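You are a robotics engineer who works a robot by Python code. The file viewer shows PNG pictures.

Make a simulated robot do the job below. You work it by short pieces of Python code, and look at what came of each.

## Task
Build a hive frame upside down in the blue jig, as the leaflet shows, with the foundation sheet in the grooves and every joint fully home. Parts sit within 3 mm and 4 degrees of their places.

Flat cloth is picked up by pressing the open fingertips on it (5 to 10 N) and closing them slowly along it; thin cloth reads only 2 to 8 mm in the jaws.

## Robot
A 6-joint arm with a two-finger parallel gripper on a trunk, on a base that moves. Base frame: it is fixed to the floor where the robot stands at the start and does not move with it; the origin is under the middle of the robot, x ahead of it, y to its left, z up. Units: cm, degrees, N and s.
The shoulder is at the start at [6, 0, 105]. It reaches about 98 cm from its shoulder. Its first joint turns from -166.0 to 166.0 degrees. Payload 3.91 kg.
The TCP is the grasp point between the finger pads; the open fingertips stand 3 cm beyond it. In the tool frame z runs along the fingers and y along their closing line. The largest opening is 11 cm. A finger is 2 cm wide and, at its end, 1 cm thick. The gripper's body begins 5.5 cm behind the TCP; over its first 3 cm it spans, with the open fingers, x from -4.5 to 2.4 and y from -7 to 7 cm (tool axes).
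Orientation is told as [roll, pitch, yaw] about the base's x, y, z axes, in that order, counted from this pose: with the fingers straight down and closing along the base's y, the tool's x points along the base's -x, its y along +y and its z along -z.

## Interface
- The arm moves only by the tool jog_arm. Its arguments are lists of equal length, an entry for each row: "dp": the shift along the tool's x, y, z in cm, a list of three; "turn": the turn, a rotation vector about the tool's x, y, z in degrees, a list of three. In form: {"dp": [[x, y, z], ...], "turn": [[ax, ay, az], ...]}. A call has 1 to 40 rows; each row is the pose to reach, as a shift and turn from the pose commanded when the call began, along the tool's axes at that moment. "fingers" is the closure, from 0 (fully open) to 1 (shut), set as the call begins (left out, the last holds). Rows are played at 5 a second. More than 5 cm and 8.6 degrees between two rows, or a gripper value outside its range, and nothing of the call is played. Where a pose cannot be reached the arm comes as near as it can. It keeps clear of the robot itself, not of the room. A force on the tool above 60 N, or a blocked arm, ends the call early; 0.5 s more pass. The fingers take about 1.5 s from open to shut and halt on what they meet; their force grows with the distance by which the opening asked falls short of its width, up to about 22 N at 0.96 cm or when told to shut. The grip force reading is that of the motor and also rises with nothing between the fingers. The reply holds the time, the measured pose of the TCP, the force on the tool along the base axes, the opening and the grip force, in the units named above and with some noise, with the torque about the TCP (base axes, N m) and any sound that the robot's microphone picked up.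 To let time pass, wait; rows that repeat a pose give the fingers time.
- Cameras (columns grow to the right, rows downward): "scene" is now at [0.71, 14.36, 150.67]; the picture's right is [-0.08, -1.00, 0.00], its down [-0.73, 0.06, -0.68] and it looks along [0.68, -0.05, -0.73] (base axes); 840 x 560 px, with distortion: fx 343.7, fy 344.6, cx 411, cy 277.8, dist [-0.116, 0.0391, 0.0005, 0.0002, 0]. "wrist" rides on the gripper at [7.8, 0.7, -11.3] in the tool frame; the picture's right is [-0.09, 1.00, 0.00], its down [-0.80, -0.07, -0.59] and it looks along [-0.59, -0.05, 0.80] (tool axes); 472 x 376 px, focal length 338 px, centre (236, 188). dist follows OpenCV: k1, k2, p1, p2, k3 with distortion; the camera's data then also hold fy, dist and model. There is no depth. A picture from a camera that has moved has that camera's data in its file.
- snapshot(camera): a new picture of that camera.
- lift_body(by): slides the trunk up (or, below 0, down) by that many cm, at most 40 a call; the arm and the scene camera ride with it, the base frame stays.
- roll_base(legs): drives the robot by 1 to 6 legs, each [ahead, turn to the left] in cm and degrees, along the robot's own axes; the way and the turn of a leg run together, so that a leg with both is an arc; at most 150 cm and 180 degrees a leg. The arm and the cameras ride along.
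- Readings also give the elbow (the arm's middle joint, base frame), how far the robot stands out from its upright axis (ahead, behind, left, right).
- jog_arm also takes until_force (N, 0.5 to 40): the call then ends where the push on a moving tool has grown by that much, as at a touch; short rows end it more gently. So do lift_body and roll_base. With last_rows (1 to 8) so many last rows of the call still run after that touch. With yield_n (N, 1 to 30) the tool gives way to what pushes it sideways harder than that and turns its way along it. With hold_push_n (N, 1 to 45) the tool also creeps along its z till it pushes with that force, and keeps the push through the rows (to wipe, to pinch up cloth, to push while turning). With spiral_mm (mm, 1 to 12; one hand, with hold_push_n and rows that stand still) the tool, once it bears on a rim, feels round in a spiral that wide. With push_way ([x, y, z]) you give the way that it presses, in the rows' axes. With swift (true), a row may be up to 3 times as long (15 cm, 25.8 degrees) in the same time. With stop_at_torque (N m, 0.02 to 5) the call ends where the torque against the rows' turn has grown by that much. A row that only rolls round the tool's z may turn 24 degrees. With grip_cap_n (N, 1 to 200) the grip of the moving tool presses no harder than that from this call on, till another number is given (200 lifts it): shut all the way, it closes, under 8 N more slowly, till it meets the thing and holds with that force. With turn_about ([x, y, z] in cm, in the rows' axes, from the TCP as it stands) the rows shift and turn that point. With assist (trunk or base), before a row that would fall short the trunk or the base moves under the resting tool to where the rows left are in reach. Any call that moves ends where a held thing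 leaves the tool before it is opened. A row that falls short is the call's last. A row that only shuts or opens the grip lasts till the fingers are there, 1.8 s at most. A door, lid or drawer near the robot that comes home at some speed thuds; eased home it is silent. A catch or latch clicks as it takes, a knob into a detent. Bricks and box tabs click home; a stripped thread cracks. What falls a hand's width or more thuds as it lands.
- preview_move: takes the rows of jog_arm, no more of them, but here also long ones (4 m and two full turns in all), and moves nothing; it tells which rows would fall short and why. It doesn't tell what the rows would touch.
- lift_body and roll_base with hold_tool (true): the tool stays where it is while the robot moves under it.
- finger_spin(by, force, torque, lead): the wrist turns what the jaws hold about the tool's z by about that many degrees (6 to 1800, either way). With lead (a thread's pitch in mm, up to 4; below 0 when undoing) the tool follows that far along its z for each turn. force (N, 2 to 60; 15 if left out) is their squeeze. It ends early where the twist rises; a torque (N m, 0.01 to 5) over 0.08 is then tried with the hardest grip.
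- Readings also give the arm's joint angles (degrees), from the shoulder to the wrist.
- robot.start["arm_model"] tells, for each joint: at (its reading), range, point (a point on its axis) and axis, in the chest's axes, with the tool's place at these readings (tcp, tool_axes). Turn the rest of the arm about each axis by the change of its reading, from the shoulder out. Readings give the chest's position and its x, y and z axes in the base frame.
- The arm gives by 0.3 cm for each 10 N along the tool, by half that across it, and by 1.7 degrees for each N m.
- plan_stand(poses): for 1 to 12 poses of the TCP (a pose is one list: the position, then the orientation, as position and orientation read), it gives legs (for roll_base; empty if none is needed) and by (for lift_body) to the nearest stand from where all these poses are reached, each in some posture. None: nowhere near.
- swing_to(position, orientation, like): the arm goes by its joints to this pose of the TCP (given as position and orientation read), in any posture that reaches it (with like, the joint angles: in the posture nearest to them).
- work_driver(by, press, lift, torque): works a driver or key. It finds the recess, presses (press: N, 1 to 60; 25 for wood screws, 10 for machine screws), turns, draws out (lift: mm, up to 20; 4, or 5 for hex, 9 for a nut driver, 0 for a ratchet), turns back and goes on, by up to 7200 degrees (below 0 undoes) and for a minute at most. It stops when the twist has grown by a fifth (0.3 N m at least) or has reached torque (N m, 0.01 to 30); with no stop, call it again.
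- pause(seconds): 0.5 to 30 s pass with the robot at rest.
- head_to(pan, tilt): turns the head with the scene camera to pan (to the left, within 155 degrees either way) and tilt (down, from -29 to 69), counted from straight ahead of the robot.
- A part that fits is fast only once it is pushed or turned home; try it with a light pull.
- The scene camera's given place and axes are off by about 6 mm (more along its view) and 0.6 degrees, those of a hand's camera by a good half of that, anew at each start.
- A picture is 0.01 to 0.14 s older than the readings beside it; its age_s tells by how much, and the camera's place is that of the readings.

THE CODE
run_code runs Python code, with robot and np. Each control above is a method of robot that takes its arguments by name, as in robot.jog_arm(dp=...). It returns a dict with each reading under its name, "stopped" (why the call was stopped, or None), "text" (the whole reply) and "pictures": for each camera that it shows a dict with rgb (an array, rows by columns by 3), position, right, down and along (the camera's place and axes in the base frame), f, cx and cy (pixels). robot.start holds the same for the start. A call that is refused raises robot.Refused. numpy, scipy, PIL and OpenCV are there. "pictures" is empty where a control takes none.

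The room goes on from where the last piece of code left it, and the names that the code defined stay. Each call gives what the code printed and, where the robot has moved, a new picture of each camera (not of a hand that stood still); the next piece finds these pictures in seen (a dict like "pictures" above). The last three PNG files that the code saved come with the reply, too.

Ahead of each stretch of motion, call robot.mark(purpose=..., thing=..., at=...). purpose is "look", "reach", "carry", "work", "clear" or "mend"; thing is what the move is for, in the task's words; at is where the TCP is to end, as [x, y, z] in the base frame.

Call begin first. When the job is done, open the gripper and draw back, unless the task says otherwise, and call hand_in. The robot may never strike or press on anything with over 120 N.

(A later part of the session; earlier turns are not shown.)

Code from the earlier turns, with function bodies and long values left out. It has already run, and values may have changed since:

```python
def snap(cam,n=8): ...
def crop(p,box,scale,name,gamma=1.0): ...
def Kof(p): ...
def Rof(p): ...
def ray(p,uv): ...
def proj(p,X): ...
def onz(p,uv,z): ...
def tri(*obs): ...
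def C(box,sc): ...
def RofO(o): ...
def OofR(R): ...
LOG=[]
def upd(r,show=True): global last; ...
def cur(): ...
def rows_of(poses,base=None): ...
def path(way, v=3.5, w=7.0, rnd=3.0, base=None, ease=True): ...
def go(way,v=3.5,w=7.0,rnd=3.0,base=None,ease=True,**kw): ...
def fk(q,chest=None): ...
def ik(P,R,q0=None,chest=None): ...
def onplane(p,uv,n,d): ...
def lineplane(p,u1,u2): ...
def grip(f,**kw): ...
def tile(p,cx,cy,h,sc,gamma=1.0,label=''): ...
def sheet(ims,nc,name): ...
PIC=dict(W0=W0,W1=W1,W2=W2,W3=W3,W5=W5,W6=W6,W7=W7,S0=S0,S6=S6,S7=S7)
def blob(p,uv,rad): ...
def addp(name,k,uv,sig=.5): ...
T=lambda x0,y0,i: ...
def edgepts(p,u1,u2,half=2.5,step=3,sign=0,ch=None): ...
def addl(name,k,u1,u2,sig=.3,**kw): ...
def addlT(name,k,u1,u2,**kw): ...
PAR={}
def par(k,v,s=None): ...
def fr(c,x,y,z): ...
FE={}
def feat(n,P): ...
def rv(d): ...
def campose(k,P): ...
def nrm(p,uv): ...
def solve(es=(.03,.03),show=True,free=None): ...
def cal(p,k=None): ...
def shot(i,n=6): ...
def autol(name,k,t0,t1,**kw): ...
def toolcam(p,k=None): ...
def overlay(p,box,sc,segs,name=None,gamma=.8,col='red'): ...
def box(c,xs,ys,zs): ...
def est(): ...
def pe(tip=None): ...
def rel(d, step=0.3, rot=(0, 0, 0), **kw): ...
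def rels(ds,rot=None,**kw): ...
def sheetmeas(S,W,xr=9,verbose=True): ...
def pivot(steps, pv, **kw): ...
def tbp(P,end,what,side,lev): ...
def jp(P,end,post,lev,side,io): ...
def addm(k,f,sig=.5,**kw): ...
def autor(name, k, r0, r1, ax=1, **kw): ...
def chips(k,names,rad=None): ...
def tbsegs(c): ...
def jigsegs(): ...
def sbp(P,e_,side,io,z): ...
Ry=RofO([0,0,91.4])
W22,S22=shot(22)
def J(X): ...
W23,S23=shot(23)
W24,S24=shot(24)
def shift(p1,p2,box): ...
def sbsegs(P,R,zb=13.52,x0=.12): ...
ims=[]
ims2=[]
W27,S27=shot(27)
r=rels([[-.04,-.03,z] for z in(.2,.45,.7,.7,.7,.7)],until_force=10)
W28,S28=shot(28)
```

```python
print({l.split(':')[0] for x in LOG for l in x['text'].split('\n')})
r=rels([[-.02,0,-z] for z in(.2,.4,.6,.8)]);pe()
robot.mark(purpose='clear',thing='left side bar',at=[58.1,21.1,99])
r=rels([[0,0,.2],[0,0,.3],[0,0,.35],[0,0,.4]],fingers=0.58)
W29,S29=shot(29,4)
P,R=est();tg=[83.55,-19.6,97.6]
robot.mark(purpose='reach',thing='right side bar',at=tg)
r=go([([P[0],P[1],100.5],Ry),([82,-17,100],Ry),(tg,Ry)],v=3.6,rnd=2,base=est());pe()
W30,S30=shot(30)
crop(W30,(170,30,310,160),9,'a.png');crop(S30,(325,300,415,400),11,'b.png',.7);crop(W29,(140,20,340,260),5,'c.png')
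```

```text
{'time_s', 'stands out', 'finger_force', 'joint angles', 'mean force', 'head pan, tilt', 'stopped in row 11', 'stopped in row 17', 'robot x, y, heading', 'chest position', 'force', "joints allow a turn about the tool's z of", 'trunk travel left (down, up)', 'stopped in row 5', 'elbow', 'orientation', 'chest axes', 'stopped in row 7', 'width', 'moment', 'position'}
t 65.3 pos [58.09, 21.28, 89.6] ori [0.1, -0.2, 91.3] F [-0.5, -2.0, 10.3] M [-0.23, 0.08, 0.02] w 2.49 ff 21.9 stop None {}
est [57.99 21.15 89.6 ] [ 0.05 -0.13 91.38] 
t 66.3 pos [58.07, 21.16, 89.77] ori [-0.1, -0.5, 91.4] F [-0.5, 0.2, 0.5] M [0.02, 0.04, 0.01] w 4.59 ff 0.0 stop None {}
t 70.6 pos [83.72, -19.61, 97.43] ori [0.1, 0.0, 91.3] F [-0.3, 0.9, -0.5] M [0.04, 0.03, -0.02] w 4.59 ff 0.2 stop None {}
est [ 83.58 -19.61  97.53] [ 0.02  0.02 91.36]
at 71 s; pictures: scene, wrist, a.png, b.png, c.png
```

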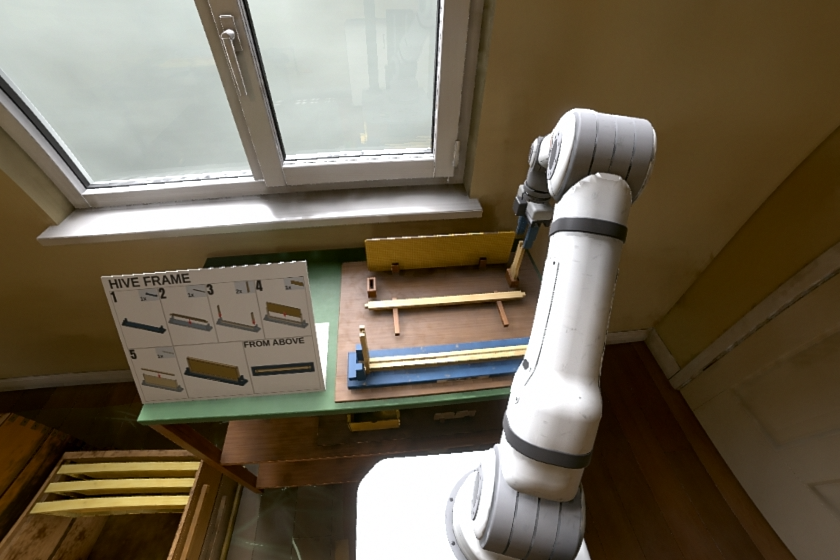

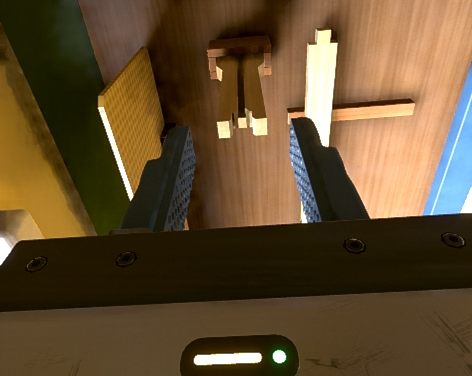

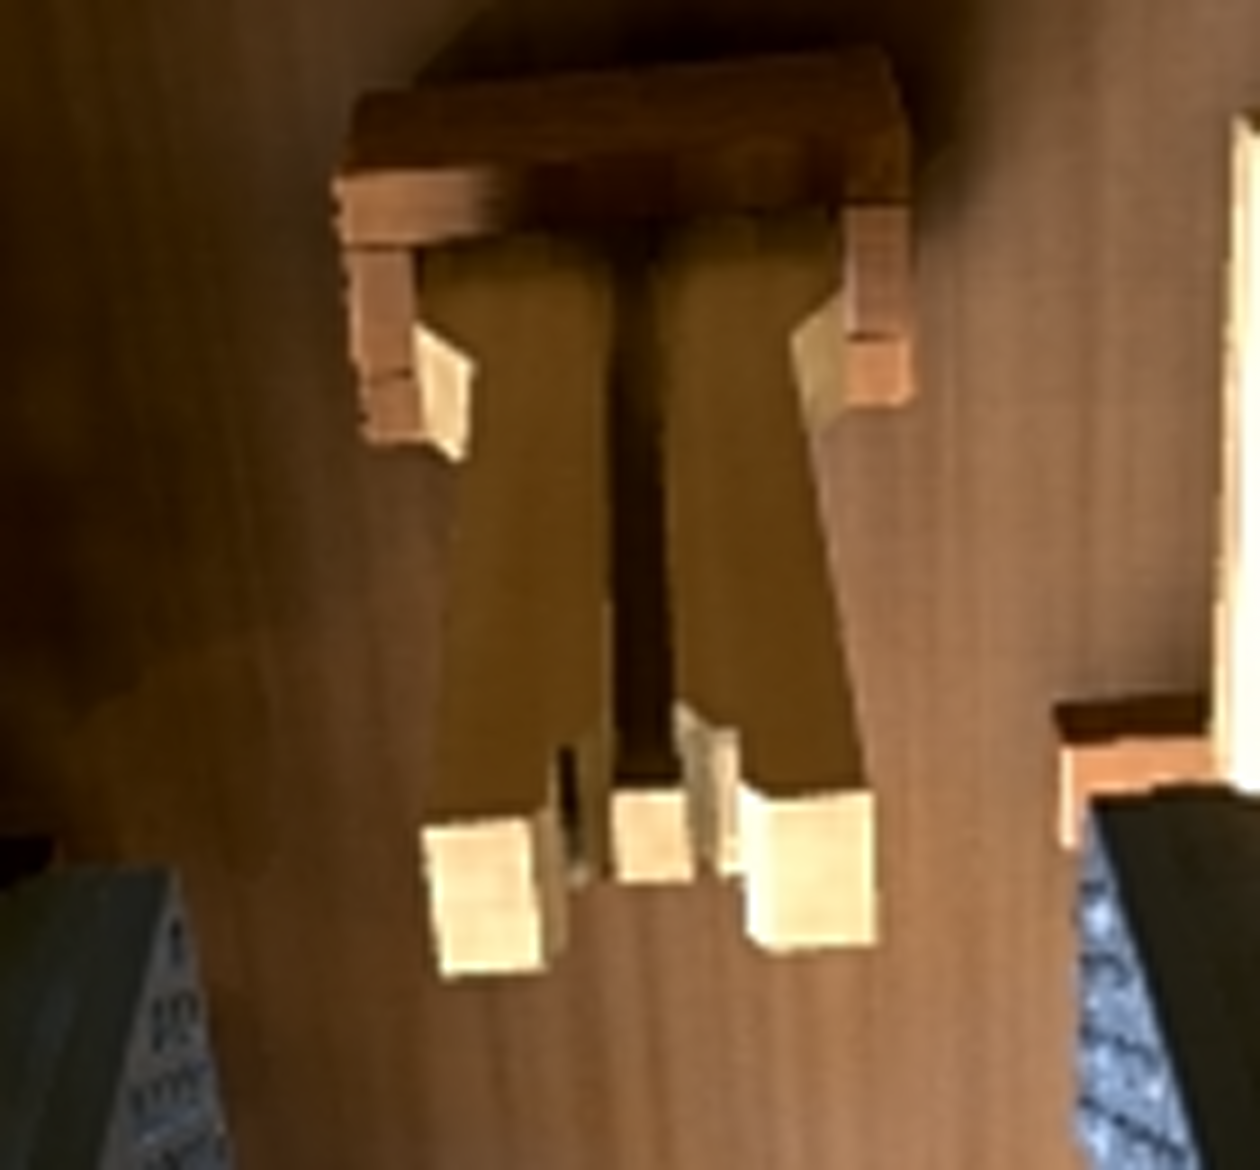

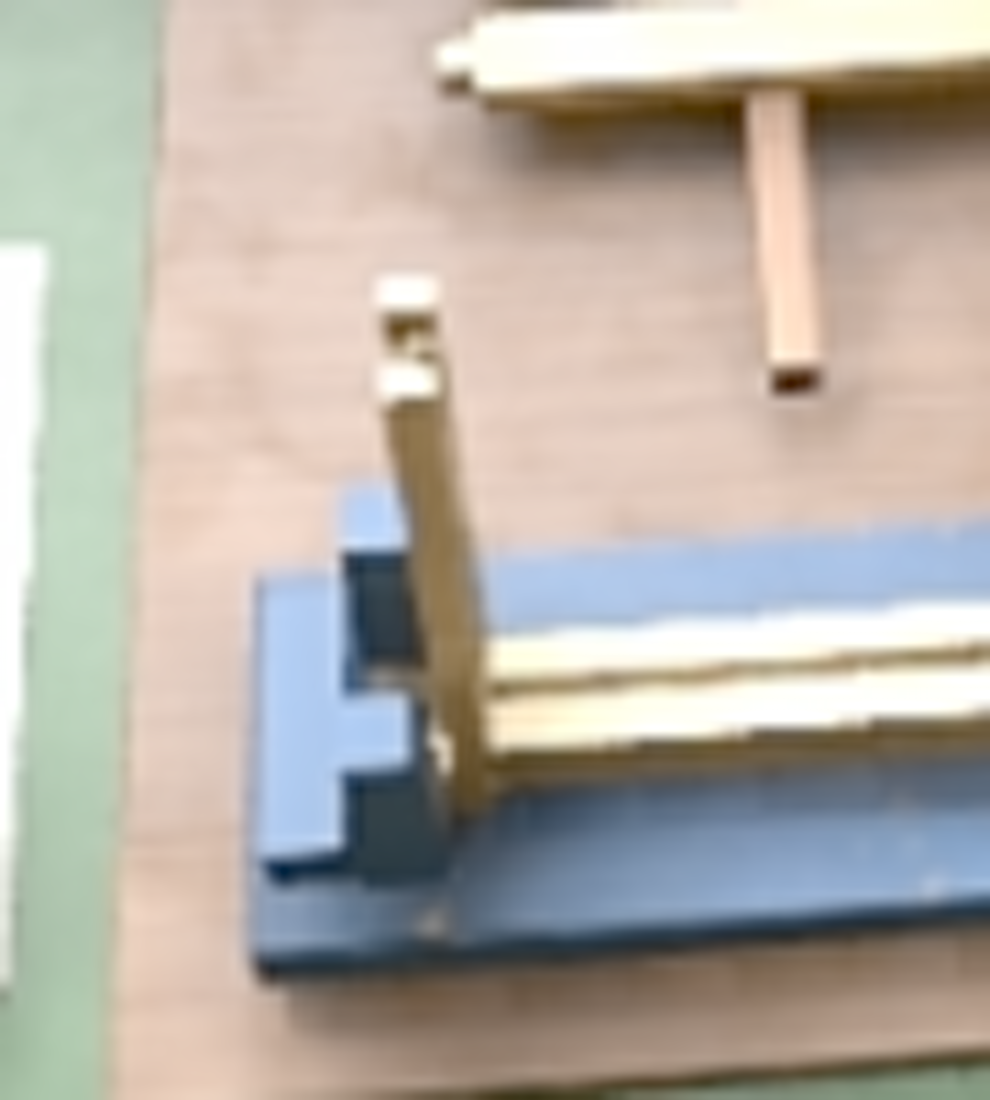

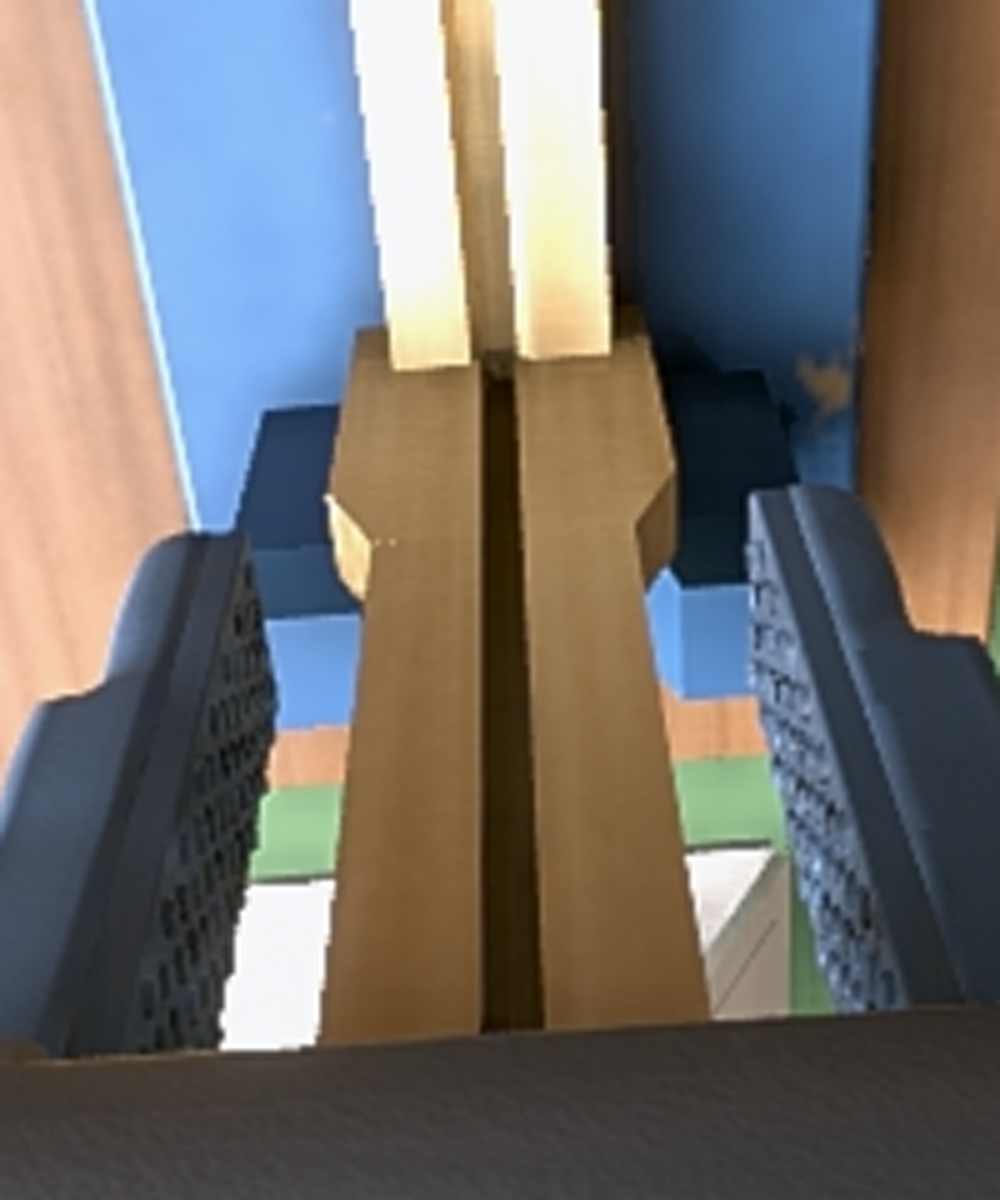

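```python
g=C((170,30),9)
cs=[onz(cal(W30),g(*u),PAR['bd'][2]+PAR['sd'][0]) for u in[(420,826),(872,790),(880,943),(441,978)]];ctr=np.mean(cs,0);print(np.array(cs),ctr)
print('web',[onz(cal(W30),g(*u),PAR['bd'][2]+PAR['sd'][0]-1.2) for u in[(650,790),(653,882),(737,733),(742,873)]])
addm('W30',g,sR_tbo=(420,826),sR_tfo=(872,790),sR_tfi=(880,943),sR_tbi=(441,978))
G=[ctr[0]-.03,ctr[1],88.2]
robot.mark(purpose='reach',thing='right side bar',at=G)
r=go([(G,Ry)],v=2,base=est());pe()
W31,S31=shot(31,4)
r=grip(1.0);pe()
W32,S32=shot(32)
sheet([overlay(cal(W_),(180,40,300,230),6,[]) for W_ in(W31,W32)],2,'a.png')
```

```text
[[ 84.7  -20.02  93.29]
 [ 82.16 -20.09  93.29]
 [ 82.11 -19.13  93.29]
 [ 84.67 -19.06  93.29]] [ 83.41 -19.58  93.29]
web [array([ 83.4 , -19.61,  92.09]), array([ 83.42, -19.01,  92.09]), array([ 82.87, -19.95,  92.09]), array([ 82.87, -19.03,  92.09])]
t 72.3 pos [83.55, -19.67, 88.23] ori [0.1, 0.0, 91.3] F [1.1, -1.0, -0.3] M [0.01, -0.01, -0.02] w 4.59 ff 0.0 stop None {}
est [ 83.46 -19.63  88.25] [ 0.03  0.02 91.4 ] 
t 73.3 pos [83.34, -19.61, 88.12] ori [0.1, 0.0, 91.3] F [0.3, 1.0, -0.2] M [0.02, -0.05, -0.02] w 2.44 ff 21.7 stop None {'mean force': [0.18, -0.03, 0.4]}
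est [ 83.29 -19.62  88.24] [ 0.03  0.04 91.31]
at 73 s; pictures: scene, wrist, a.png
```

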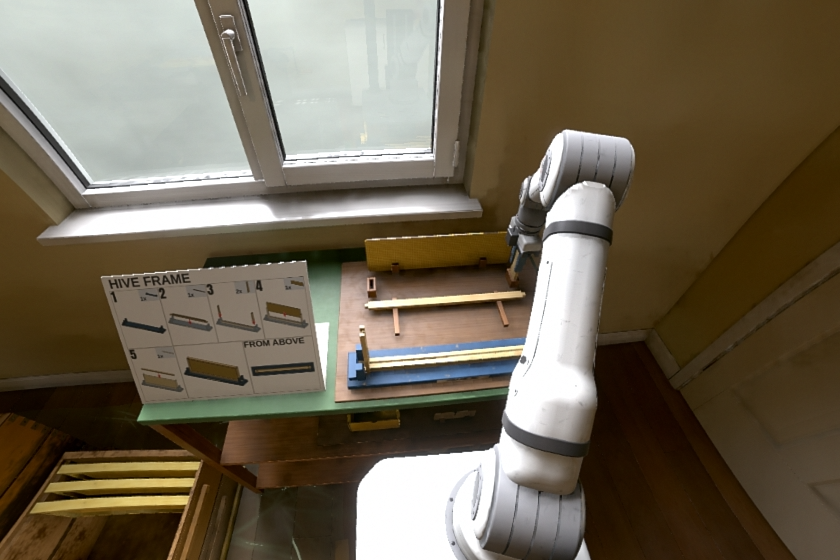

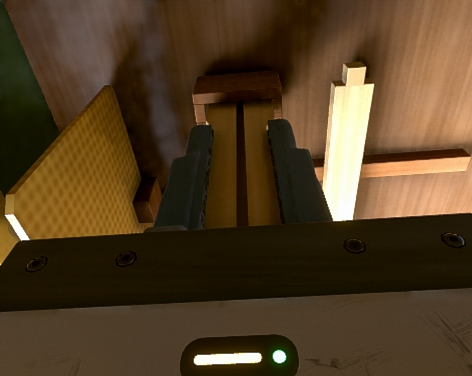

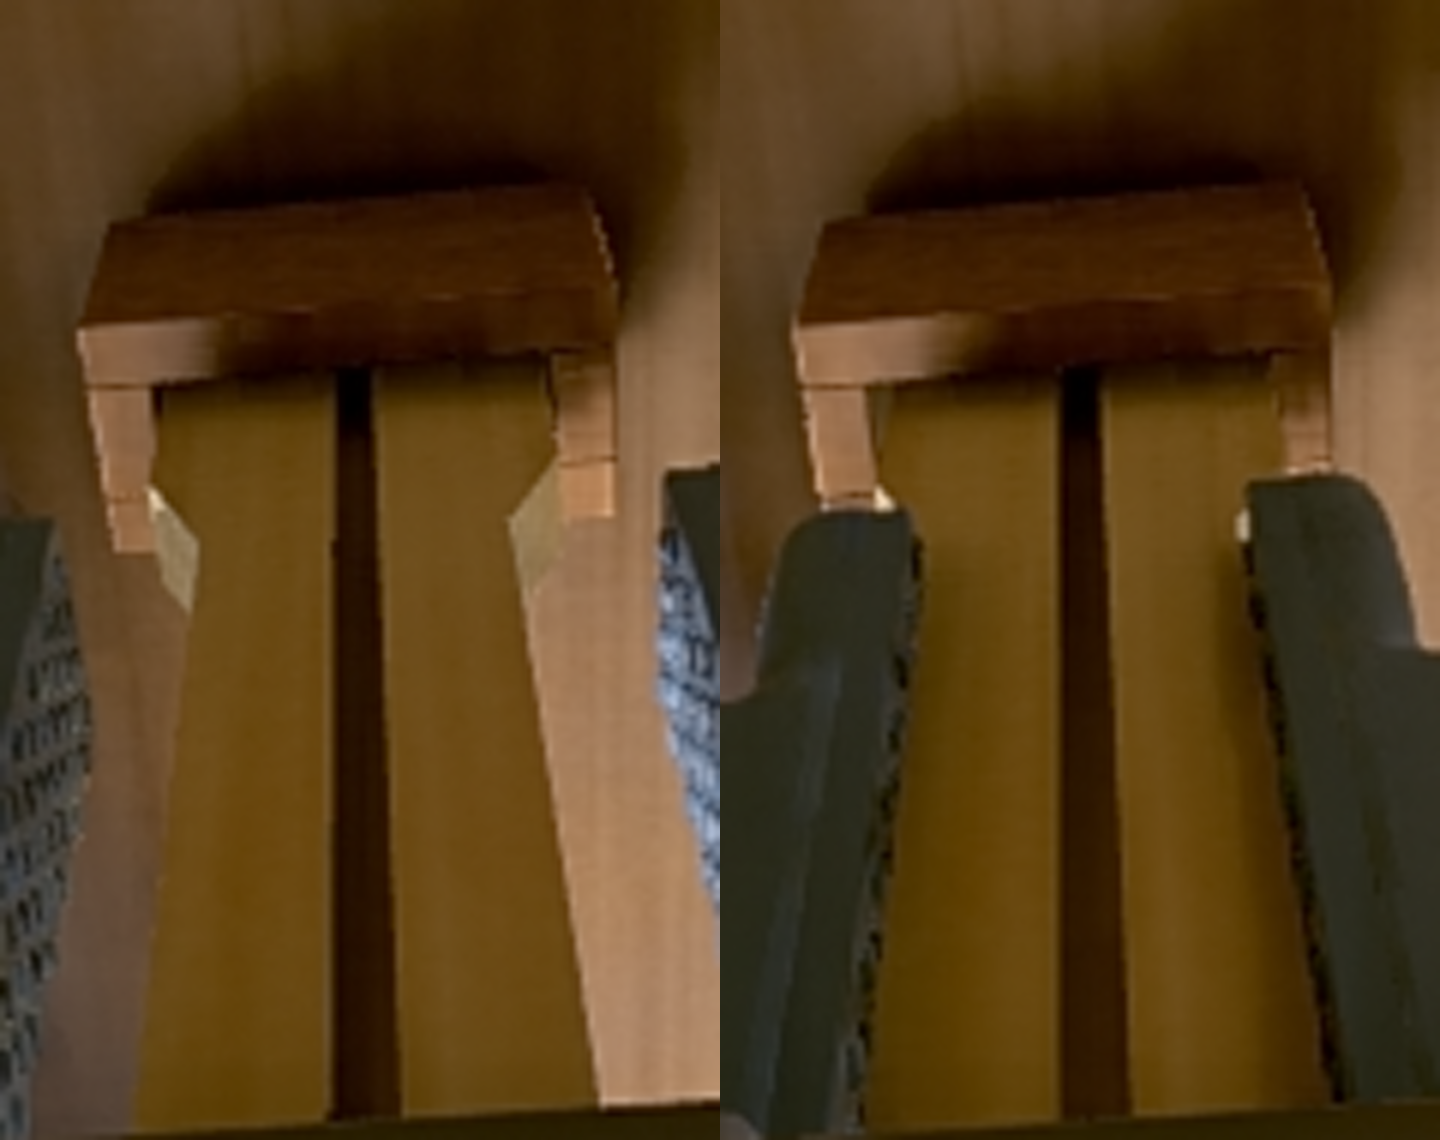

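```python
Pg,Rg_=est();nkR=fr(PAR['jg'],-.02,-21.3,0);print(nkR)
Rr=RofO([0,0,-88.55])
robot.mark(purpose='carry',thing='right side bar',at=[nkR[0],nkR[1],89.85])
way=[(Pg+[0,0,5.5],Rg_),([79,-20,96.8],RofO([0,0,60])),([70,-20.6,97],RofO([0,0,-15])),([nkR[0],nkR[1],97],Rr),([nkR[0],nkR[1],95.6],Rr)]
ps=path(way,v=2.5,w=8,rnd=1.5,base=est());print(len(ps),robot.preview_move(**rows_of(ps,est()))['text'])
r=upd(robot.jog_arm(**rows_of(ps,est())));pe([0,0,9.42]);print(r['joint angles'])
W33,S33=shot(33)
overlay(cal(W33),(170,0,310,135),10,[],'a.png',gamma=1);0
```

```text
[ 59.07 -21.51  80.45]
28 every row is in reach
t 79.4 pos [59.06, -21.47, 95.58] ori [-0.1, 0.1, -88.3] F [-0.5, -0.2, 0.0] M [0.03, -0.04, -0.04] w 2.44 ff 22.3 stop None {}
est [ 59.08 -21.57  95.53] [  0.04   0.1  -88.26] [ 59.09 -21.55  86.11]
[32.2, 15.4, 0.0, 125.7, 0.1, 38.9, 55.9]
at 79 s; pictures: scene, wrist, a.png
```

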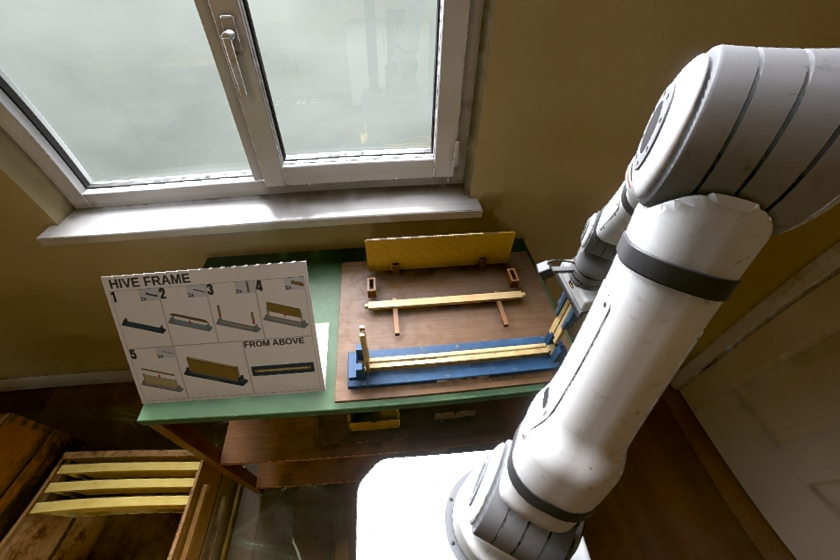

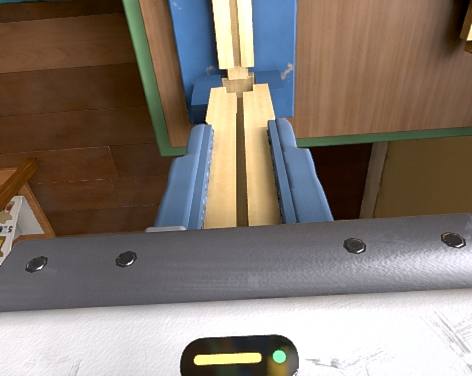

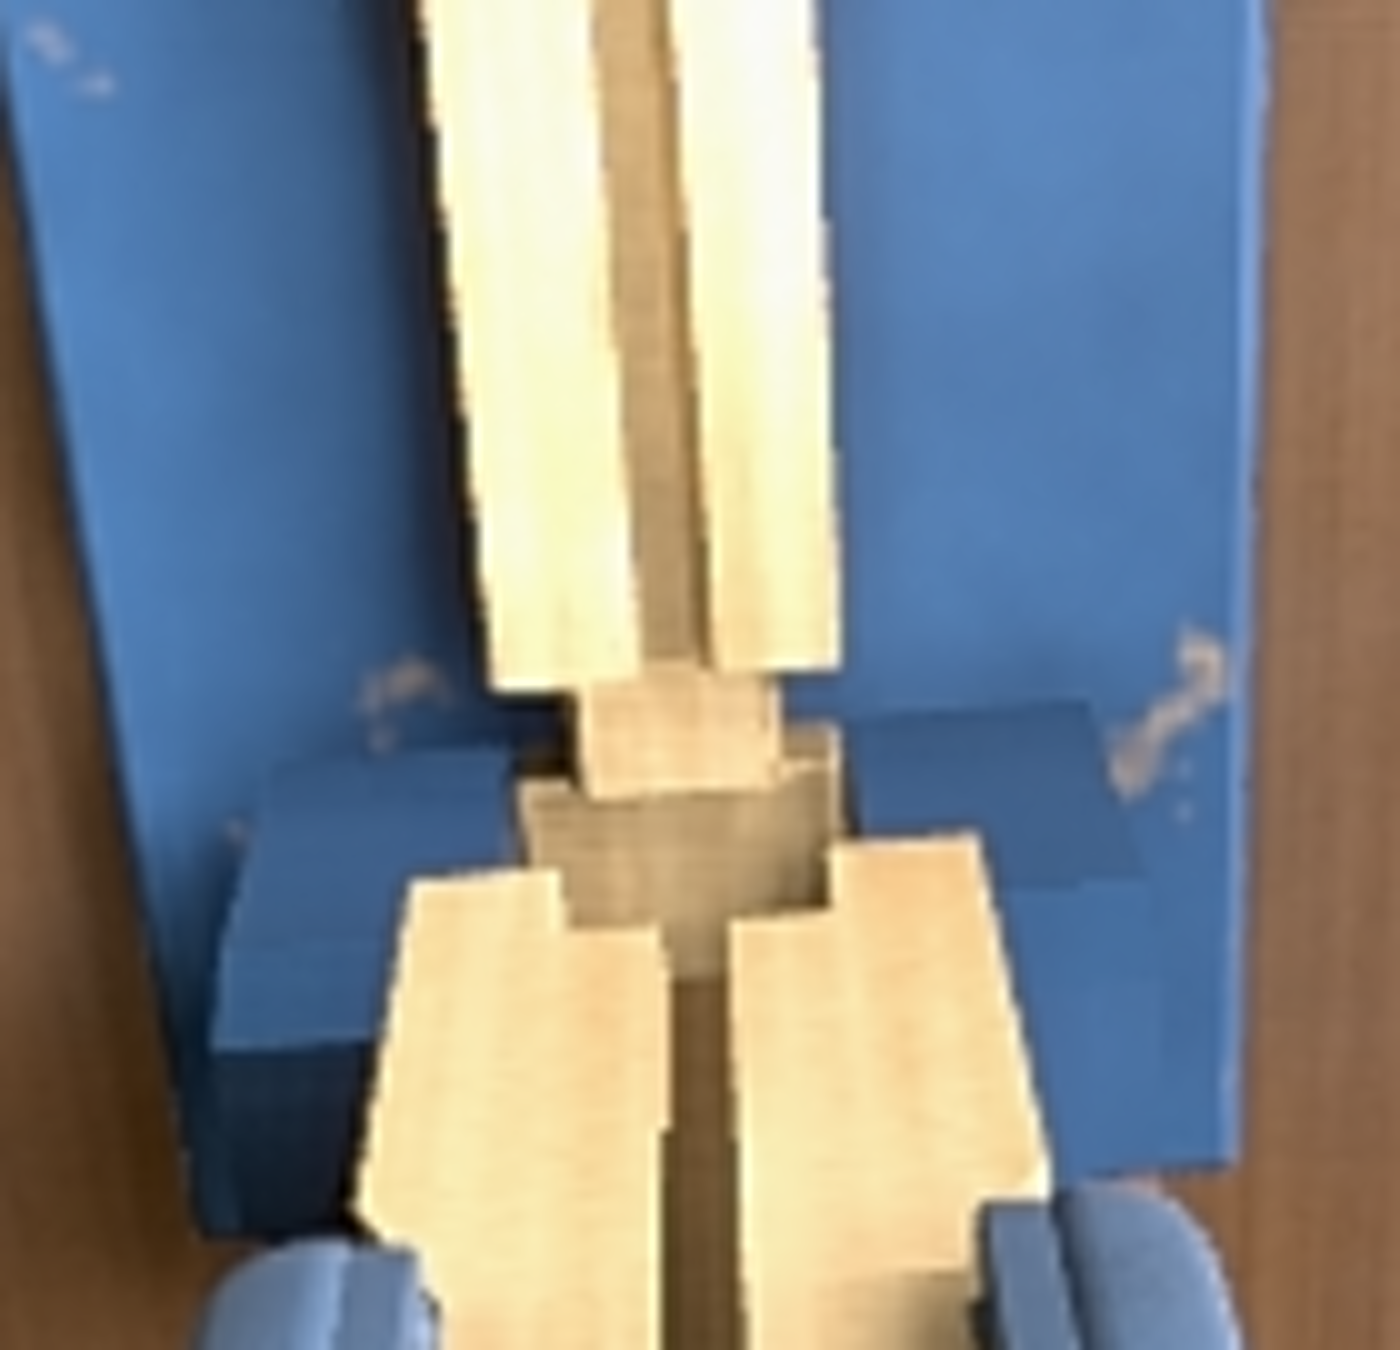

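```python
g=C((170,0),10)
FE['jgBR']=lambda P:fr(P['jg'],P['jg'][4],-P['jd'][8],0)
addm('W33',g,pRF_bfi=(270,768),pRF_bbi=(506,747),pRF_tfi=(210,1050),pRB_bbi=(1087,701),pRB_cbi=(1147,877),jgBR=(1236,1166))
addl('bdR','W33',(300,137.5),(465,126.5));addl('bdF','W33',(139,3),(170,140))
solve((.05,.06),show=['dW','jg','jd','bd','eW33'])
jg=PAR['jg'];Wc=cal(W33,'W33');P,R=toolcam(W33,'W33')
for n_,uv,z in [('sh f',(492,695),1.75),('sh b',(841,666),1.75),('neck f',(588,799),1.0),('neck b',(780,785),1.0),('lug f',(521,783),.86),('lug b',(838,758),.86),('gr',(641,683),1.75),('gr',(716,677),1.75)]:
    print(n_,J(onz(Wc,g(*uv),jg[2]+z)))
for n_,uv,z in [('fork fo',(411,880),9.42),('fork fi',(560,867),9.42),('fork bi',(830,845),9.42),('fork bo',(977,833),9.42)]:
    X=onplane(Wc,g(*uv),R[:,2],R[:,2]@P+z);print(n_,J(X),R.T@(X-P))
print(J(P),OofR(R))
```

```text
cost 120.4 n 633
dW [-0.225, 0.142, -0.144, 0.045, 0.202, -0.181] +- [0.04 0.05 0.06 0.05 0.06 0.05]
bd [73.492, 0.102, 78.797, 1.391, 21.898, 28.84] +- [0.03 0.04 0.06 0.06 0.03 0.04]
jg [58.469, -0.289, 80.463, 1.408, 4.404] +- [0.03 0.03 0.06 0.06 0.02]
jd [21.826, 23.511, 1.371, 3.2, 5.004, 3.967, 0.297, 0.288, 25.844] +- [0.04 0.04 0.03 0.01 0.04 0.05 0.04 0.03 0.05]
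eW33 [0.007, -0.003, -0.044, 0.012, -0.014, -0.011] +- [0.04 0.04 0.05 0.06 0.06 0.05]
  res jgB W5 [-0.12 -0.8 ]
  res sL_bi W19 [1.17 0.29]
sh f [ -1.31 -20.9    1.75]
sh b [  1.23 -20.9    1.75]
neck f [ -0.72 -21.96   1.  ]
neck b [  0.75 -21.97   1.  ]
lug f [ -1.22 -21.84   0.86]
lug b [  1.2  -21.84   0.86]
gr [ -0.22 -20.9    1.75]
gr [  0.32 -20.9    1.75]
fork fo [ -1.66 -20.84   5.66] [ 0.43 -1.81  9.42]
fork fi [ -0.71 -20.83   5.66] [ 0.43 -0.86  9.42]
fork bi [  0.99 -20.82   5.66] [0.43 0.84 9.42]
fork bo [  1.91 -20.82   5.66] [0.43 1.76 9.42]
[  0.13 -21.28  15.08] [  0.1    0.13 -88.25]
at 79 s; pictures: none, as the robot has not moved
```

```python
r=rels([[-.07,-.03,-.25]]+[[-.13,-.06,-z] for z in(.7,1.2,1.7,2.2,2.7,3.15,3.45)],rot=[0,0,-.3],until_force=4);pe([-.045,-.02,9.42])
W34,S34=shot(34)
P,R=toolcam(W34,'W33');print(J(P+R@[-.045,-.02,9.42]),OofR(R))
overlay(cal(W34,'W33'),(170,40,310,145),10,jigsegs(),'a.png',gamma=1);0
```

```text
t 81.3 pos [58.92, -21.59, 92.08] ori [0.1, 0.1, -88.8] F [-0.5, -0.1, -0.4] M [0.02, -0.01, 0.0] w 2.44 ff 22.3 stop None {}
est [ 59.04 -21.61  92.17] [  0.11   0.04 -88.75] [ 59.04 -21.65  82.75]
[  0.14 -21.35   2.37] [  0.1    0.03 -88.72]
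at 81 s; pictures: scene, wrist, a.png
```

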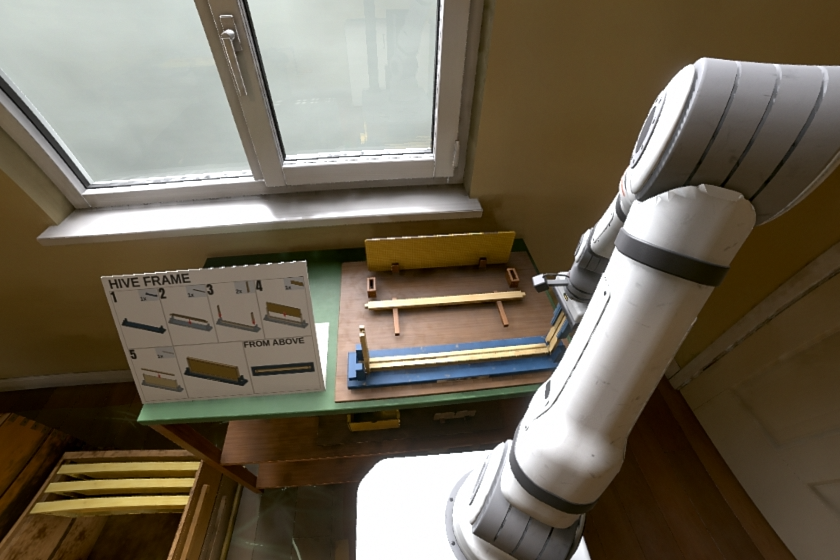

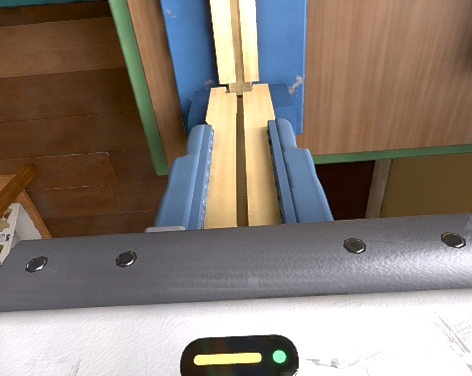

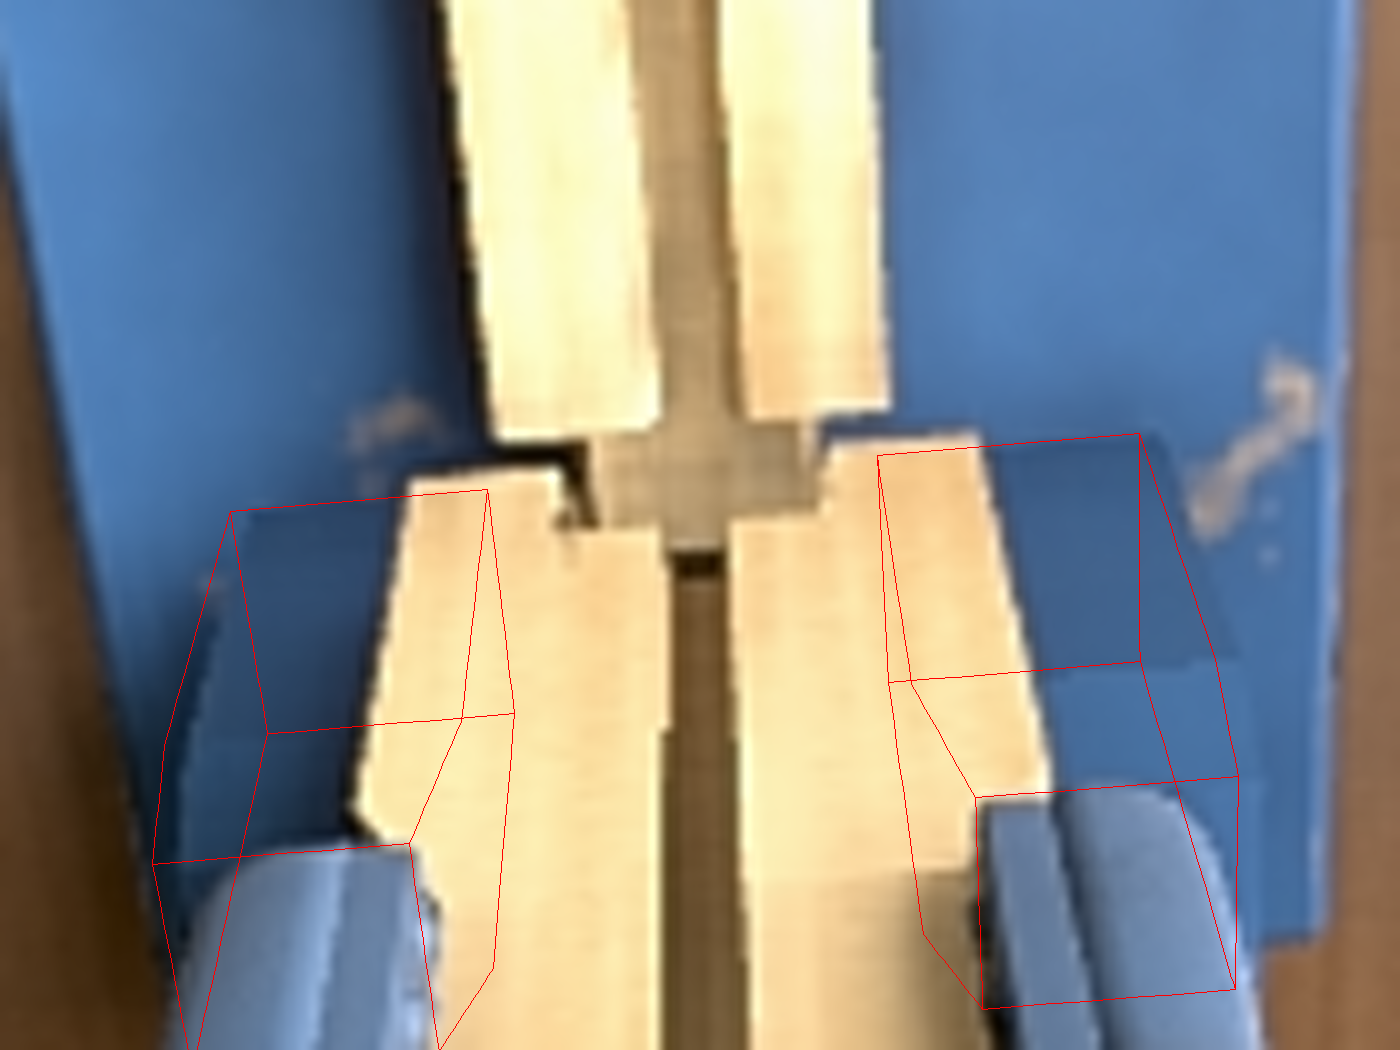

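```python
robot.mark(purpose='work',thing='right side bar',at=[nkR[0],nkR[1],89.8])
r=rels([[0,0,-z] for z in(.15,.35,.55,.8,1.05,1.3,1.55,1.8,2.05,2.25,2.4)],until_force=6);pe([-.045,-.02,9.42])
W35,S35=shot(35,4)
if est()[0][2]<90.1:
    r=rels([[0,0,-z] for z in(.25,.5,.75,.95,1.1,1.1,1.1)]);pe()
    W36,S36=shot(36,4);fz=r['mean force'][2]
    r=rels([[0,0,z*fz*.03] for z in(.35,.7,1,1)]);pe()
    W37,S37=shot(37,4)
    r=rels([[0,0,z] for z in(.08,.16,.24,.32,.4)],until_force=2);pe()
    W38,S38=shot(38,4)
    sheet([overlay(W_,(170,40,320,160),5,[],gamma=1) for W_ in(W35,W36,W37,W38)],2,'a.png')
    for n_,bx in dict(bar=(212,60,262,80),postL=(186,97,204,120),chip=(290,80,310,110),taper=(200,112,210,124)).items(): print(n_,shift(W37,W38,bx))
```

```text
t 84.1 pos [59.0, -21.69, 89.82] ori [0.1, 0.0, -88.8] F [-0.3, -0.8, 0.3] M [-0.02, -0.01, 0.0] w 2.44 ff 22.2 stop stopped in row 11: the force on the tool changed by as much as was asked; the commanded pose now lies on the row's line, as far along as the tool got {}
est [ 59.   -21.58  89.84] [  0.17   0.1  -88.78] [ 59.01 -21.61  80.42]
t 85.6 pos [59.01, -21.63, 89.55] ori [-0.2, -0.1, -88.6] F [-3.8, 0.9, 24.3] M [0.06, 0.2, -0.02] w 2.45 ff 22.1 stop None {'mean force': [-3.12, 0.95, 24.55]}
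est [ 59.03 -21.62  89.61] [ -0.09  -0.06 -88.72] 
t 86.5 pos [58.99, -21.63, 89.56] ori [0.2, 0.0, -88.8] F [-1.4, 1.2, 2.0] M [-0.06, 0.03, -0.03] w 2.44 ff 21.9 stop None {}
est [ 59.02 -21.65  89.63] [  0.09   0.06 -88.73] 
t 87.9 pos [59.04, -21.69, 89.92] ori [0.2, 0.1, -88.9] F [0.1, -0.3, -0.1] M [-0.03, 0.0, 0.01] w 2.44 ff 22.6 stop None {}
est [ 59.09 -21.59  90.03] [  0.16   0.1  -88.79] 
bar (array([-0.2 , -0.96]), 0.984)
postL (array([ 0.23, -1.91]), 0.991)
chip (array([-1.25, -1.76]), 0.991)
taper (array([ 0.02, -0.05]), 0.999)
at 88 s; pictures: scene, wrist, a.png
```

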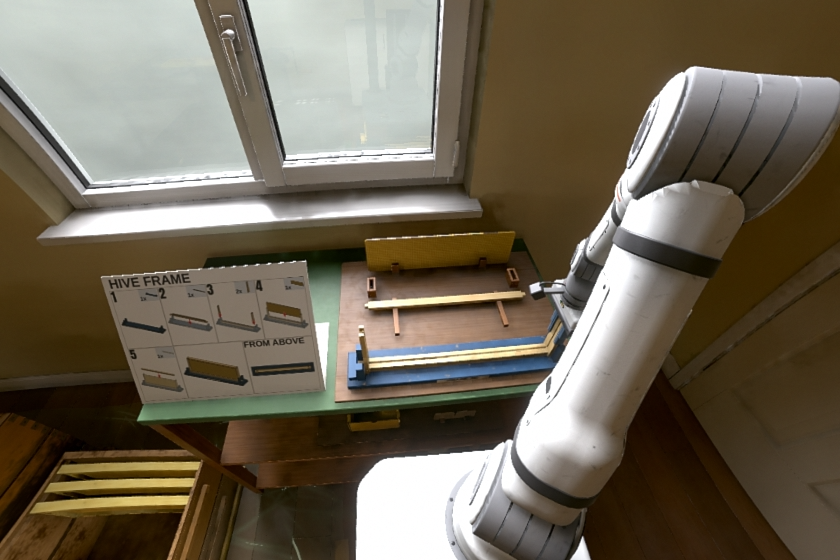

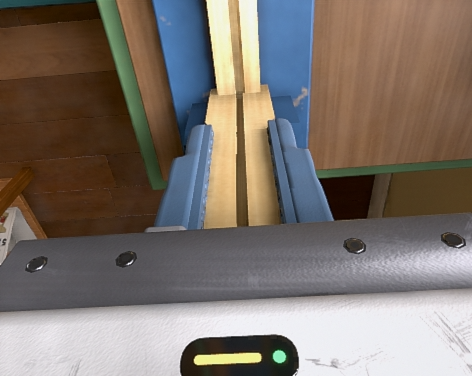

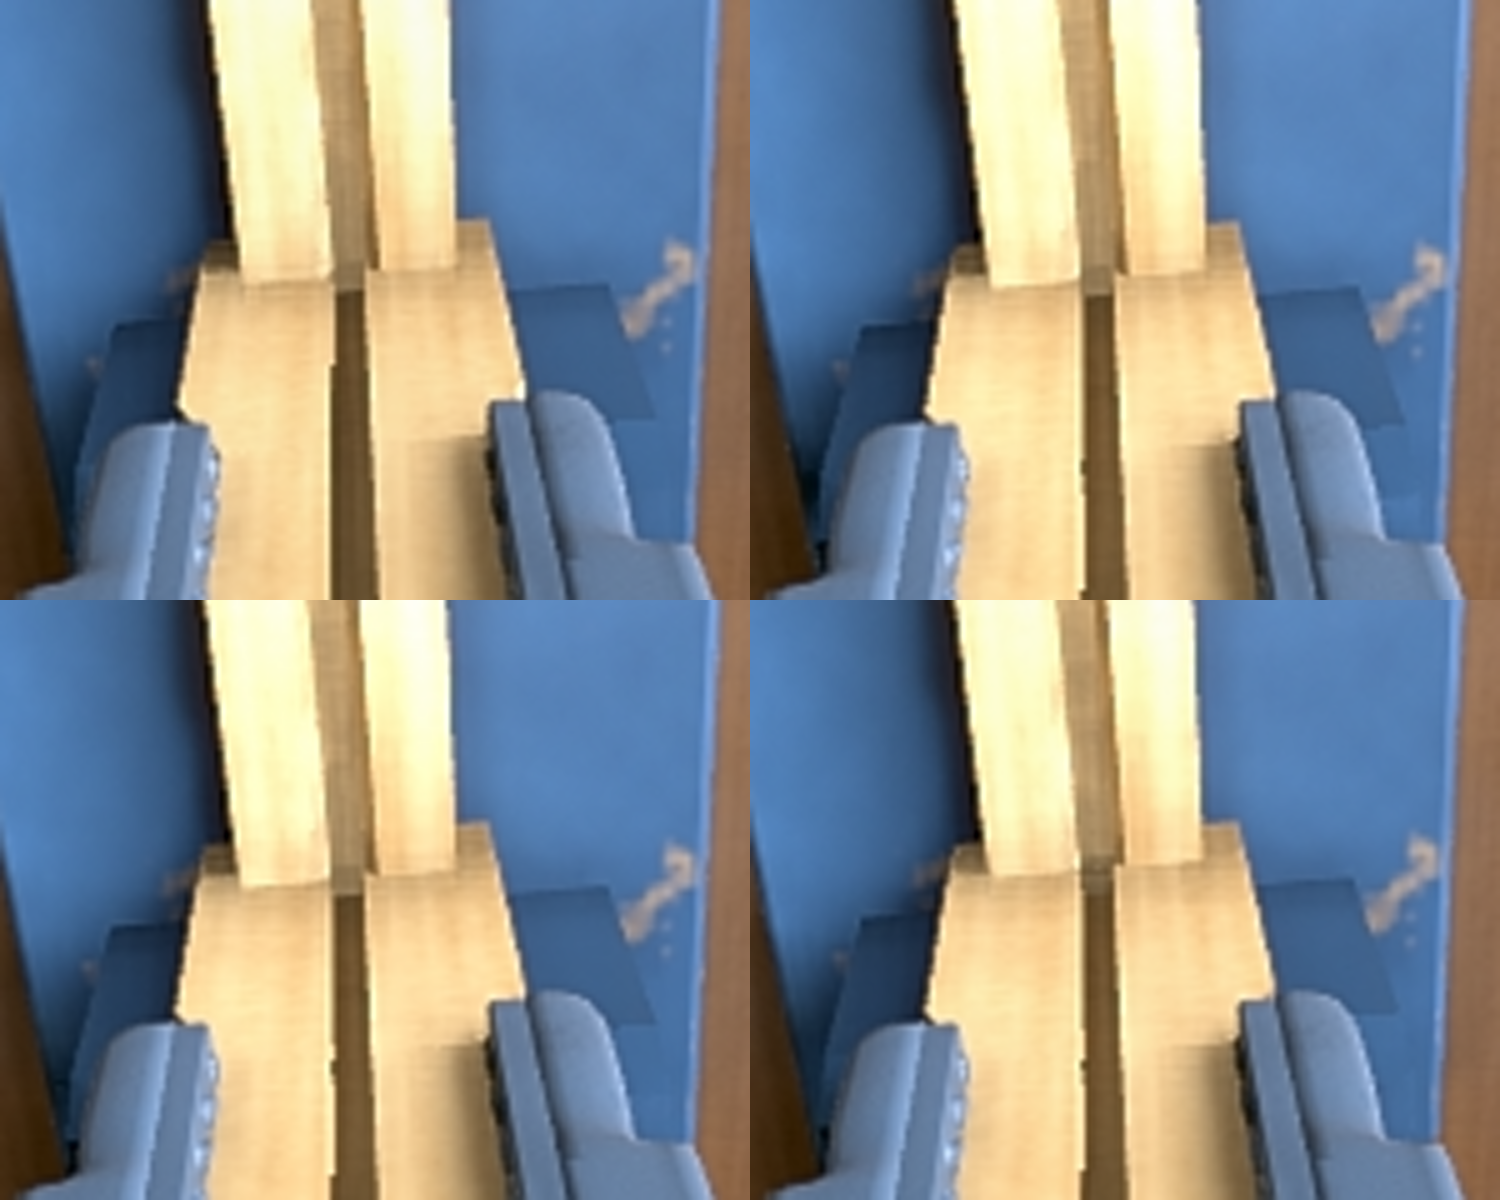

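```python
r=rels([[-.02,0,-z] for z in(.15,.3,.45,.6)]);pe()
robot.mark(purpose='clear',thing='right side bar',at=[59,-21.6,100])
r=rels([[0,0,.15],[0,0,.25],[0,0,.3],[0,0,.35]],fingers=0.6)
P,R=est()
r=go([([P[0],P[1],100],Rr)],v=3,base=est());pe()
W39,S39=shot(39)
overlay(cal(W39),(170,20,310,150),9,jigsegs(),'a.png',gamma=1)
ims=[]
for k,X in [('W19',[90.5,21,90.8]),('W20',[90.5,21,90.8]),('W20',[90.5,21,79]),('W30',[91.5,-20.5,90.8]),('W31',[91.5,-20.5,90.8]),('W31',[91.5,-20.5,79])]:
    uv=proj(cal(PIC[k]),X)[0];im,inf=tile(PIC[k],uv[0],uv[1],24,10,.8,k);ims.append(im);print(k,inf)
sheet(ims,3,'b.png')
ims=[]
for k,X in [('W19',[75.5,21.3,81]),('W20',[75.5,21.3,81]),('W22',[75.5,21.3,81]),('W30',[76.5,-21,81]),('W31',[76.5,-21,81]),('W2',[75.5,21.3,81])]:
    uv=proj(cal(PIC[k]),X)[0];im,inf=tile(PIC[k],uv[0],uv[1],24,10,1.3,k);ims.append(im);print(k,inf)
sheet(ims,3,'c.png')
```

```text
t 88.9 pos [58.89, -21.51, 89.54] ori [0.2, 0.0, -88.9] F [-0.5, 0.5, 8.7] M [0.0, -0.02, 0.03] w 2.44 ff 21.9 stop None {}
est [ 58.92 -21.48  89.67] [  0.16   0.07 -88.8 ] 
t 89.9 pos [59.06, -21.6, 89.7] ori [0.2, 0.0, -88.9] F [-0.2, 0.3, -0.7] M [0.0, 0.02, 0.04] w 4.34 ff 0.1 stop None {}
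t 91.8 pos [59.0, -21.56, 99.99] ori [0.1, 0.0, -88.3] F [-0.1, 0.3, 0.3] M [-0.02, 0.0, 0.01] w 4.34 ff 0.0 stop None {}
est [ 59.06 -21.5  100.2 ] [  0.18   0.05 -88.31] 
W19 (96, 128, 10)
W20 (45, 149, 10)
W20 (108, 61, 10)
W30 (73, 78, 10)
W31 (-18, 183, 10)
W31 (85, 63, 10)
W19 (299, 64, 10)
W20 (317, 63, 10)
W22 (12, 41, 10)
W30 (303, 11, 10)
W31 (338, 51, 10)
W2 (164, 168, 10)
at 92 s; pictures: scene, wrist, a.png, b.png, c.png
```

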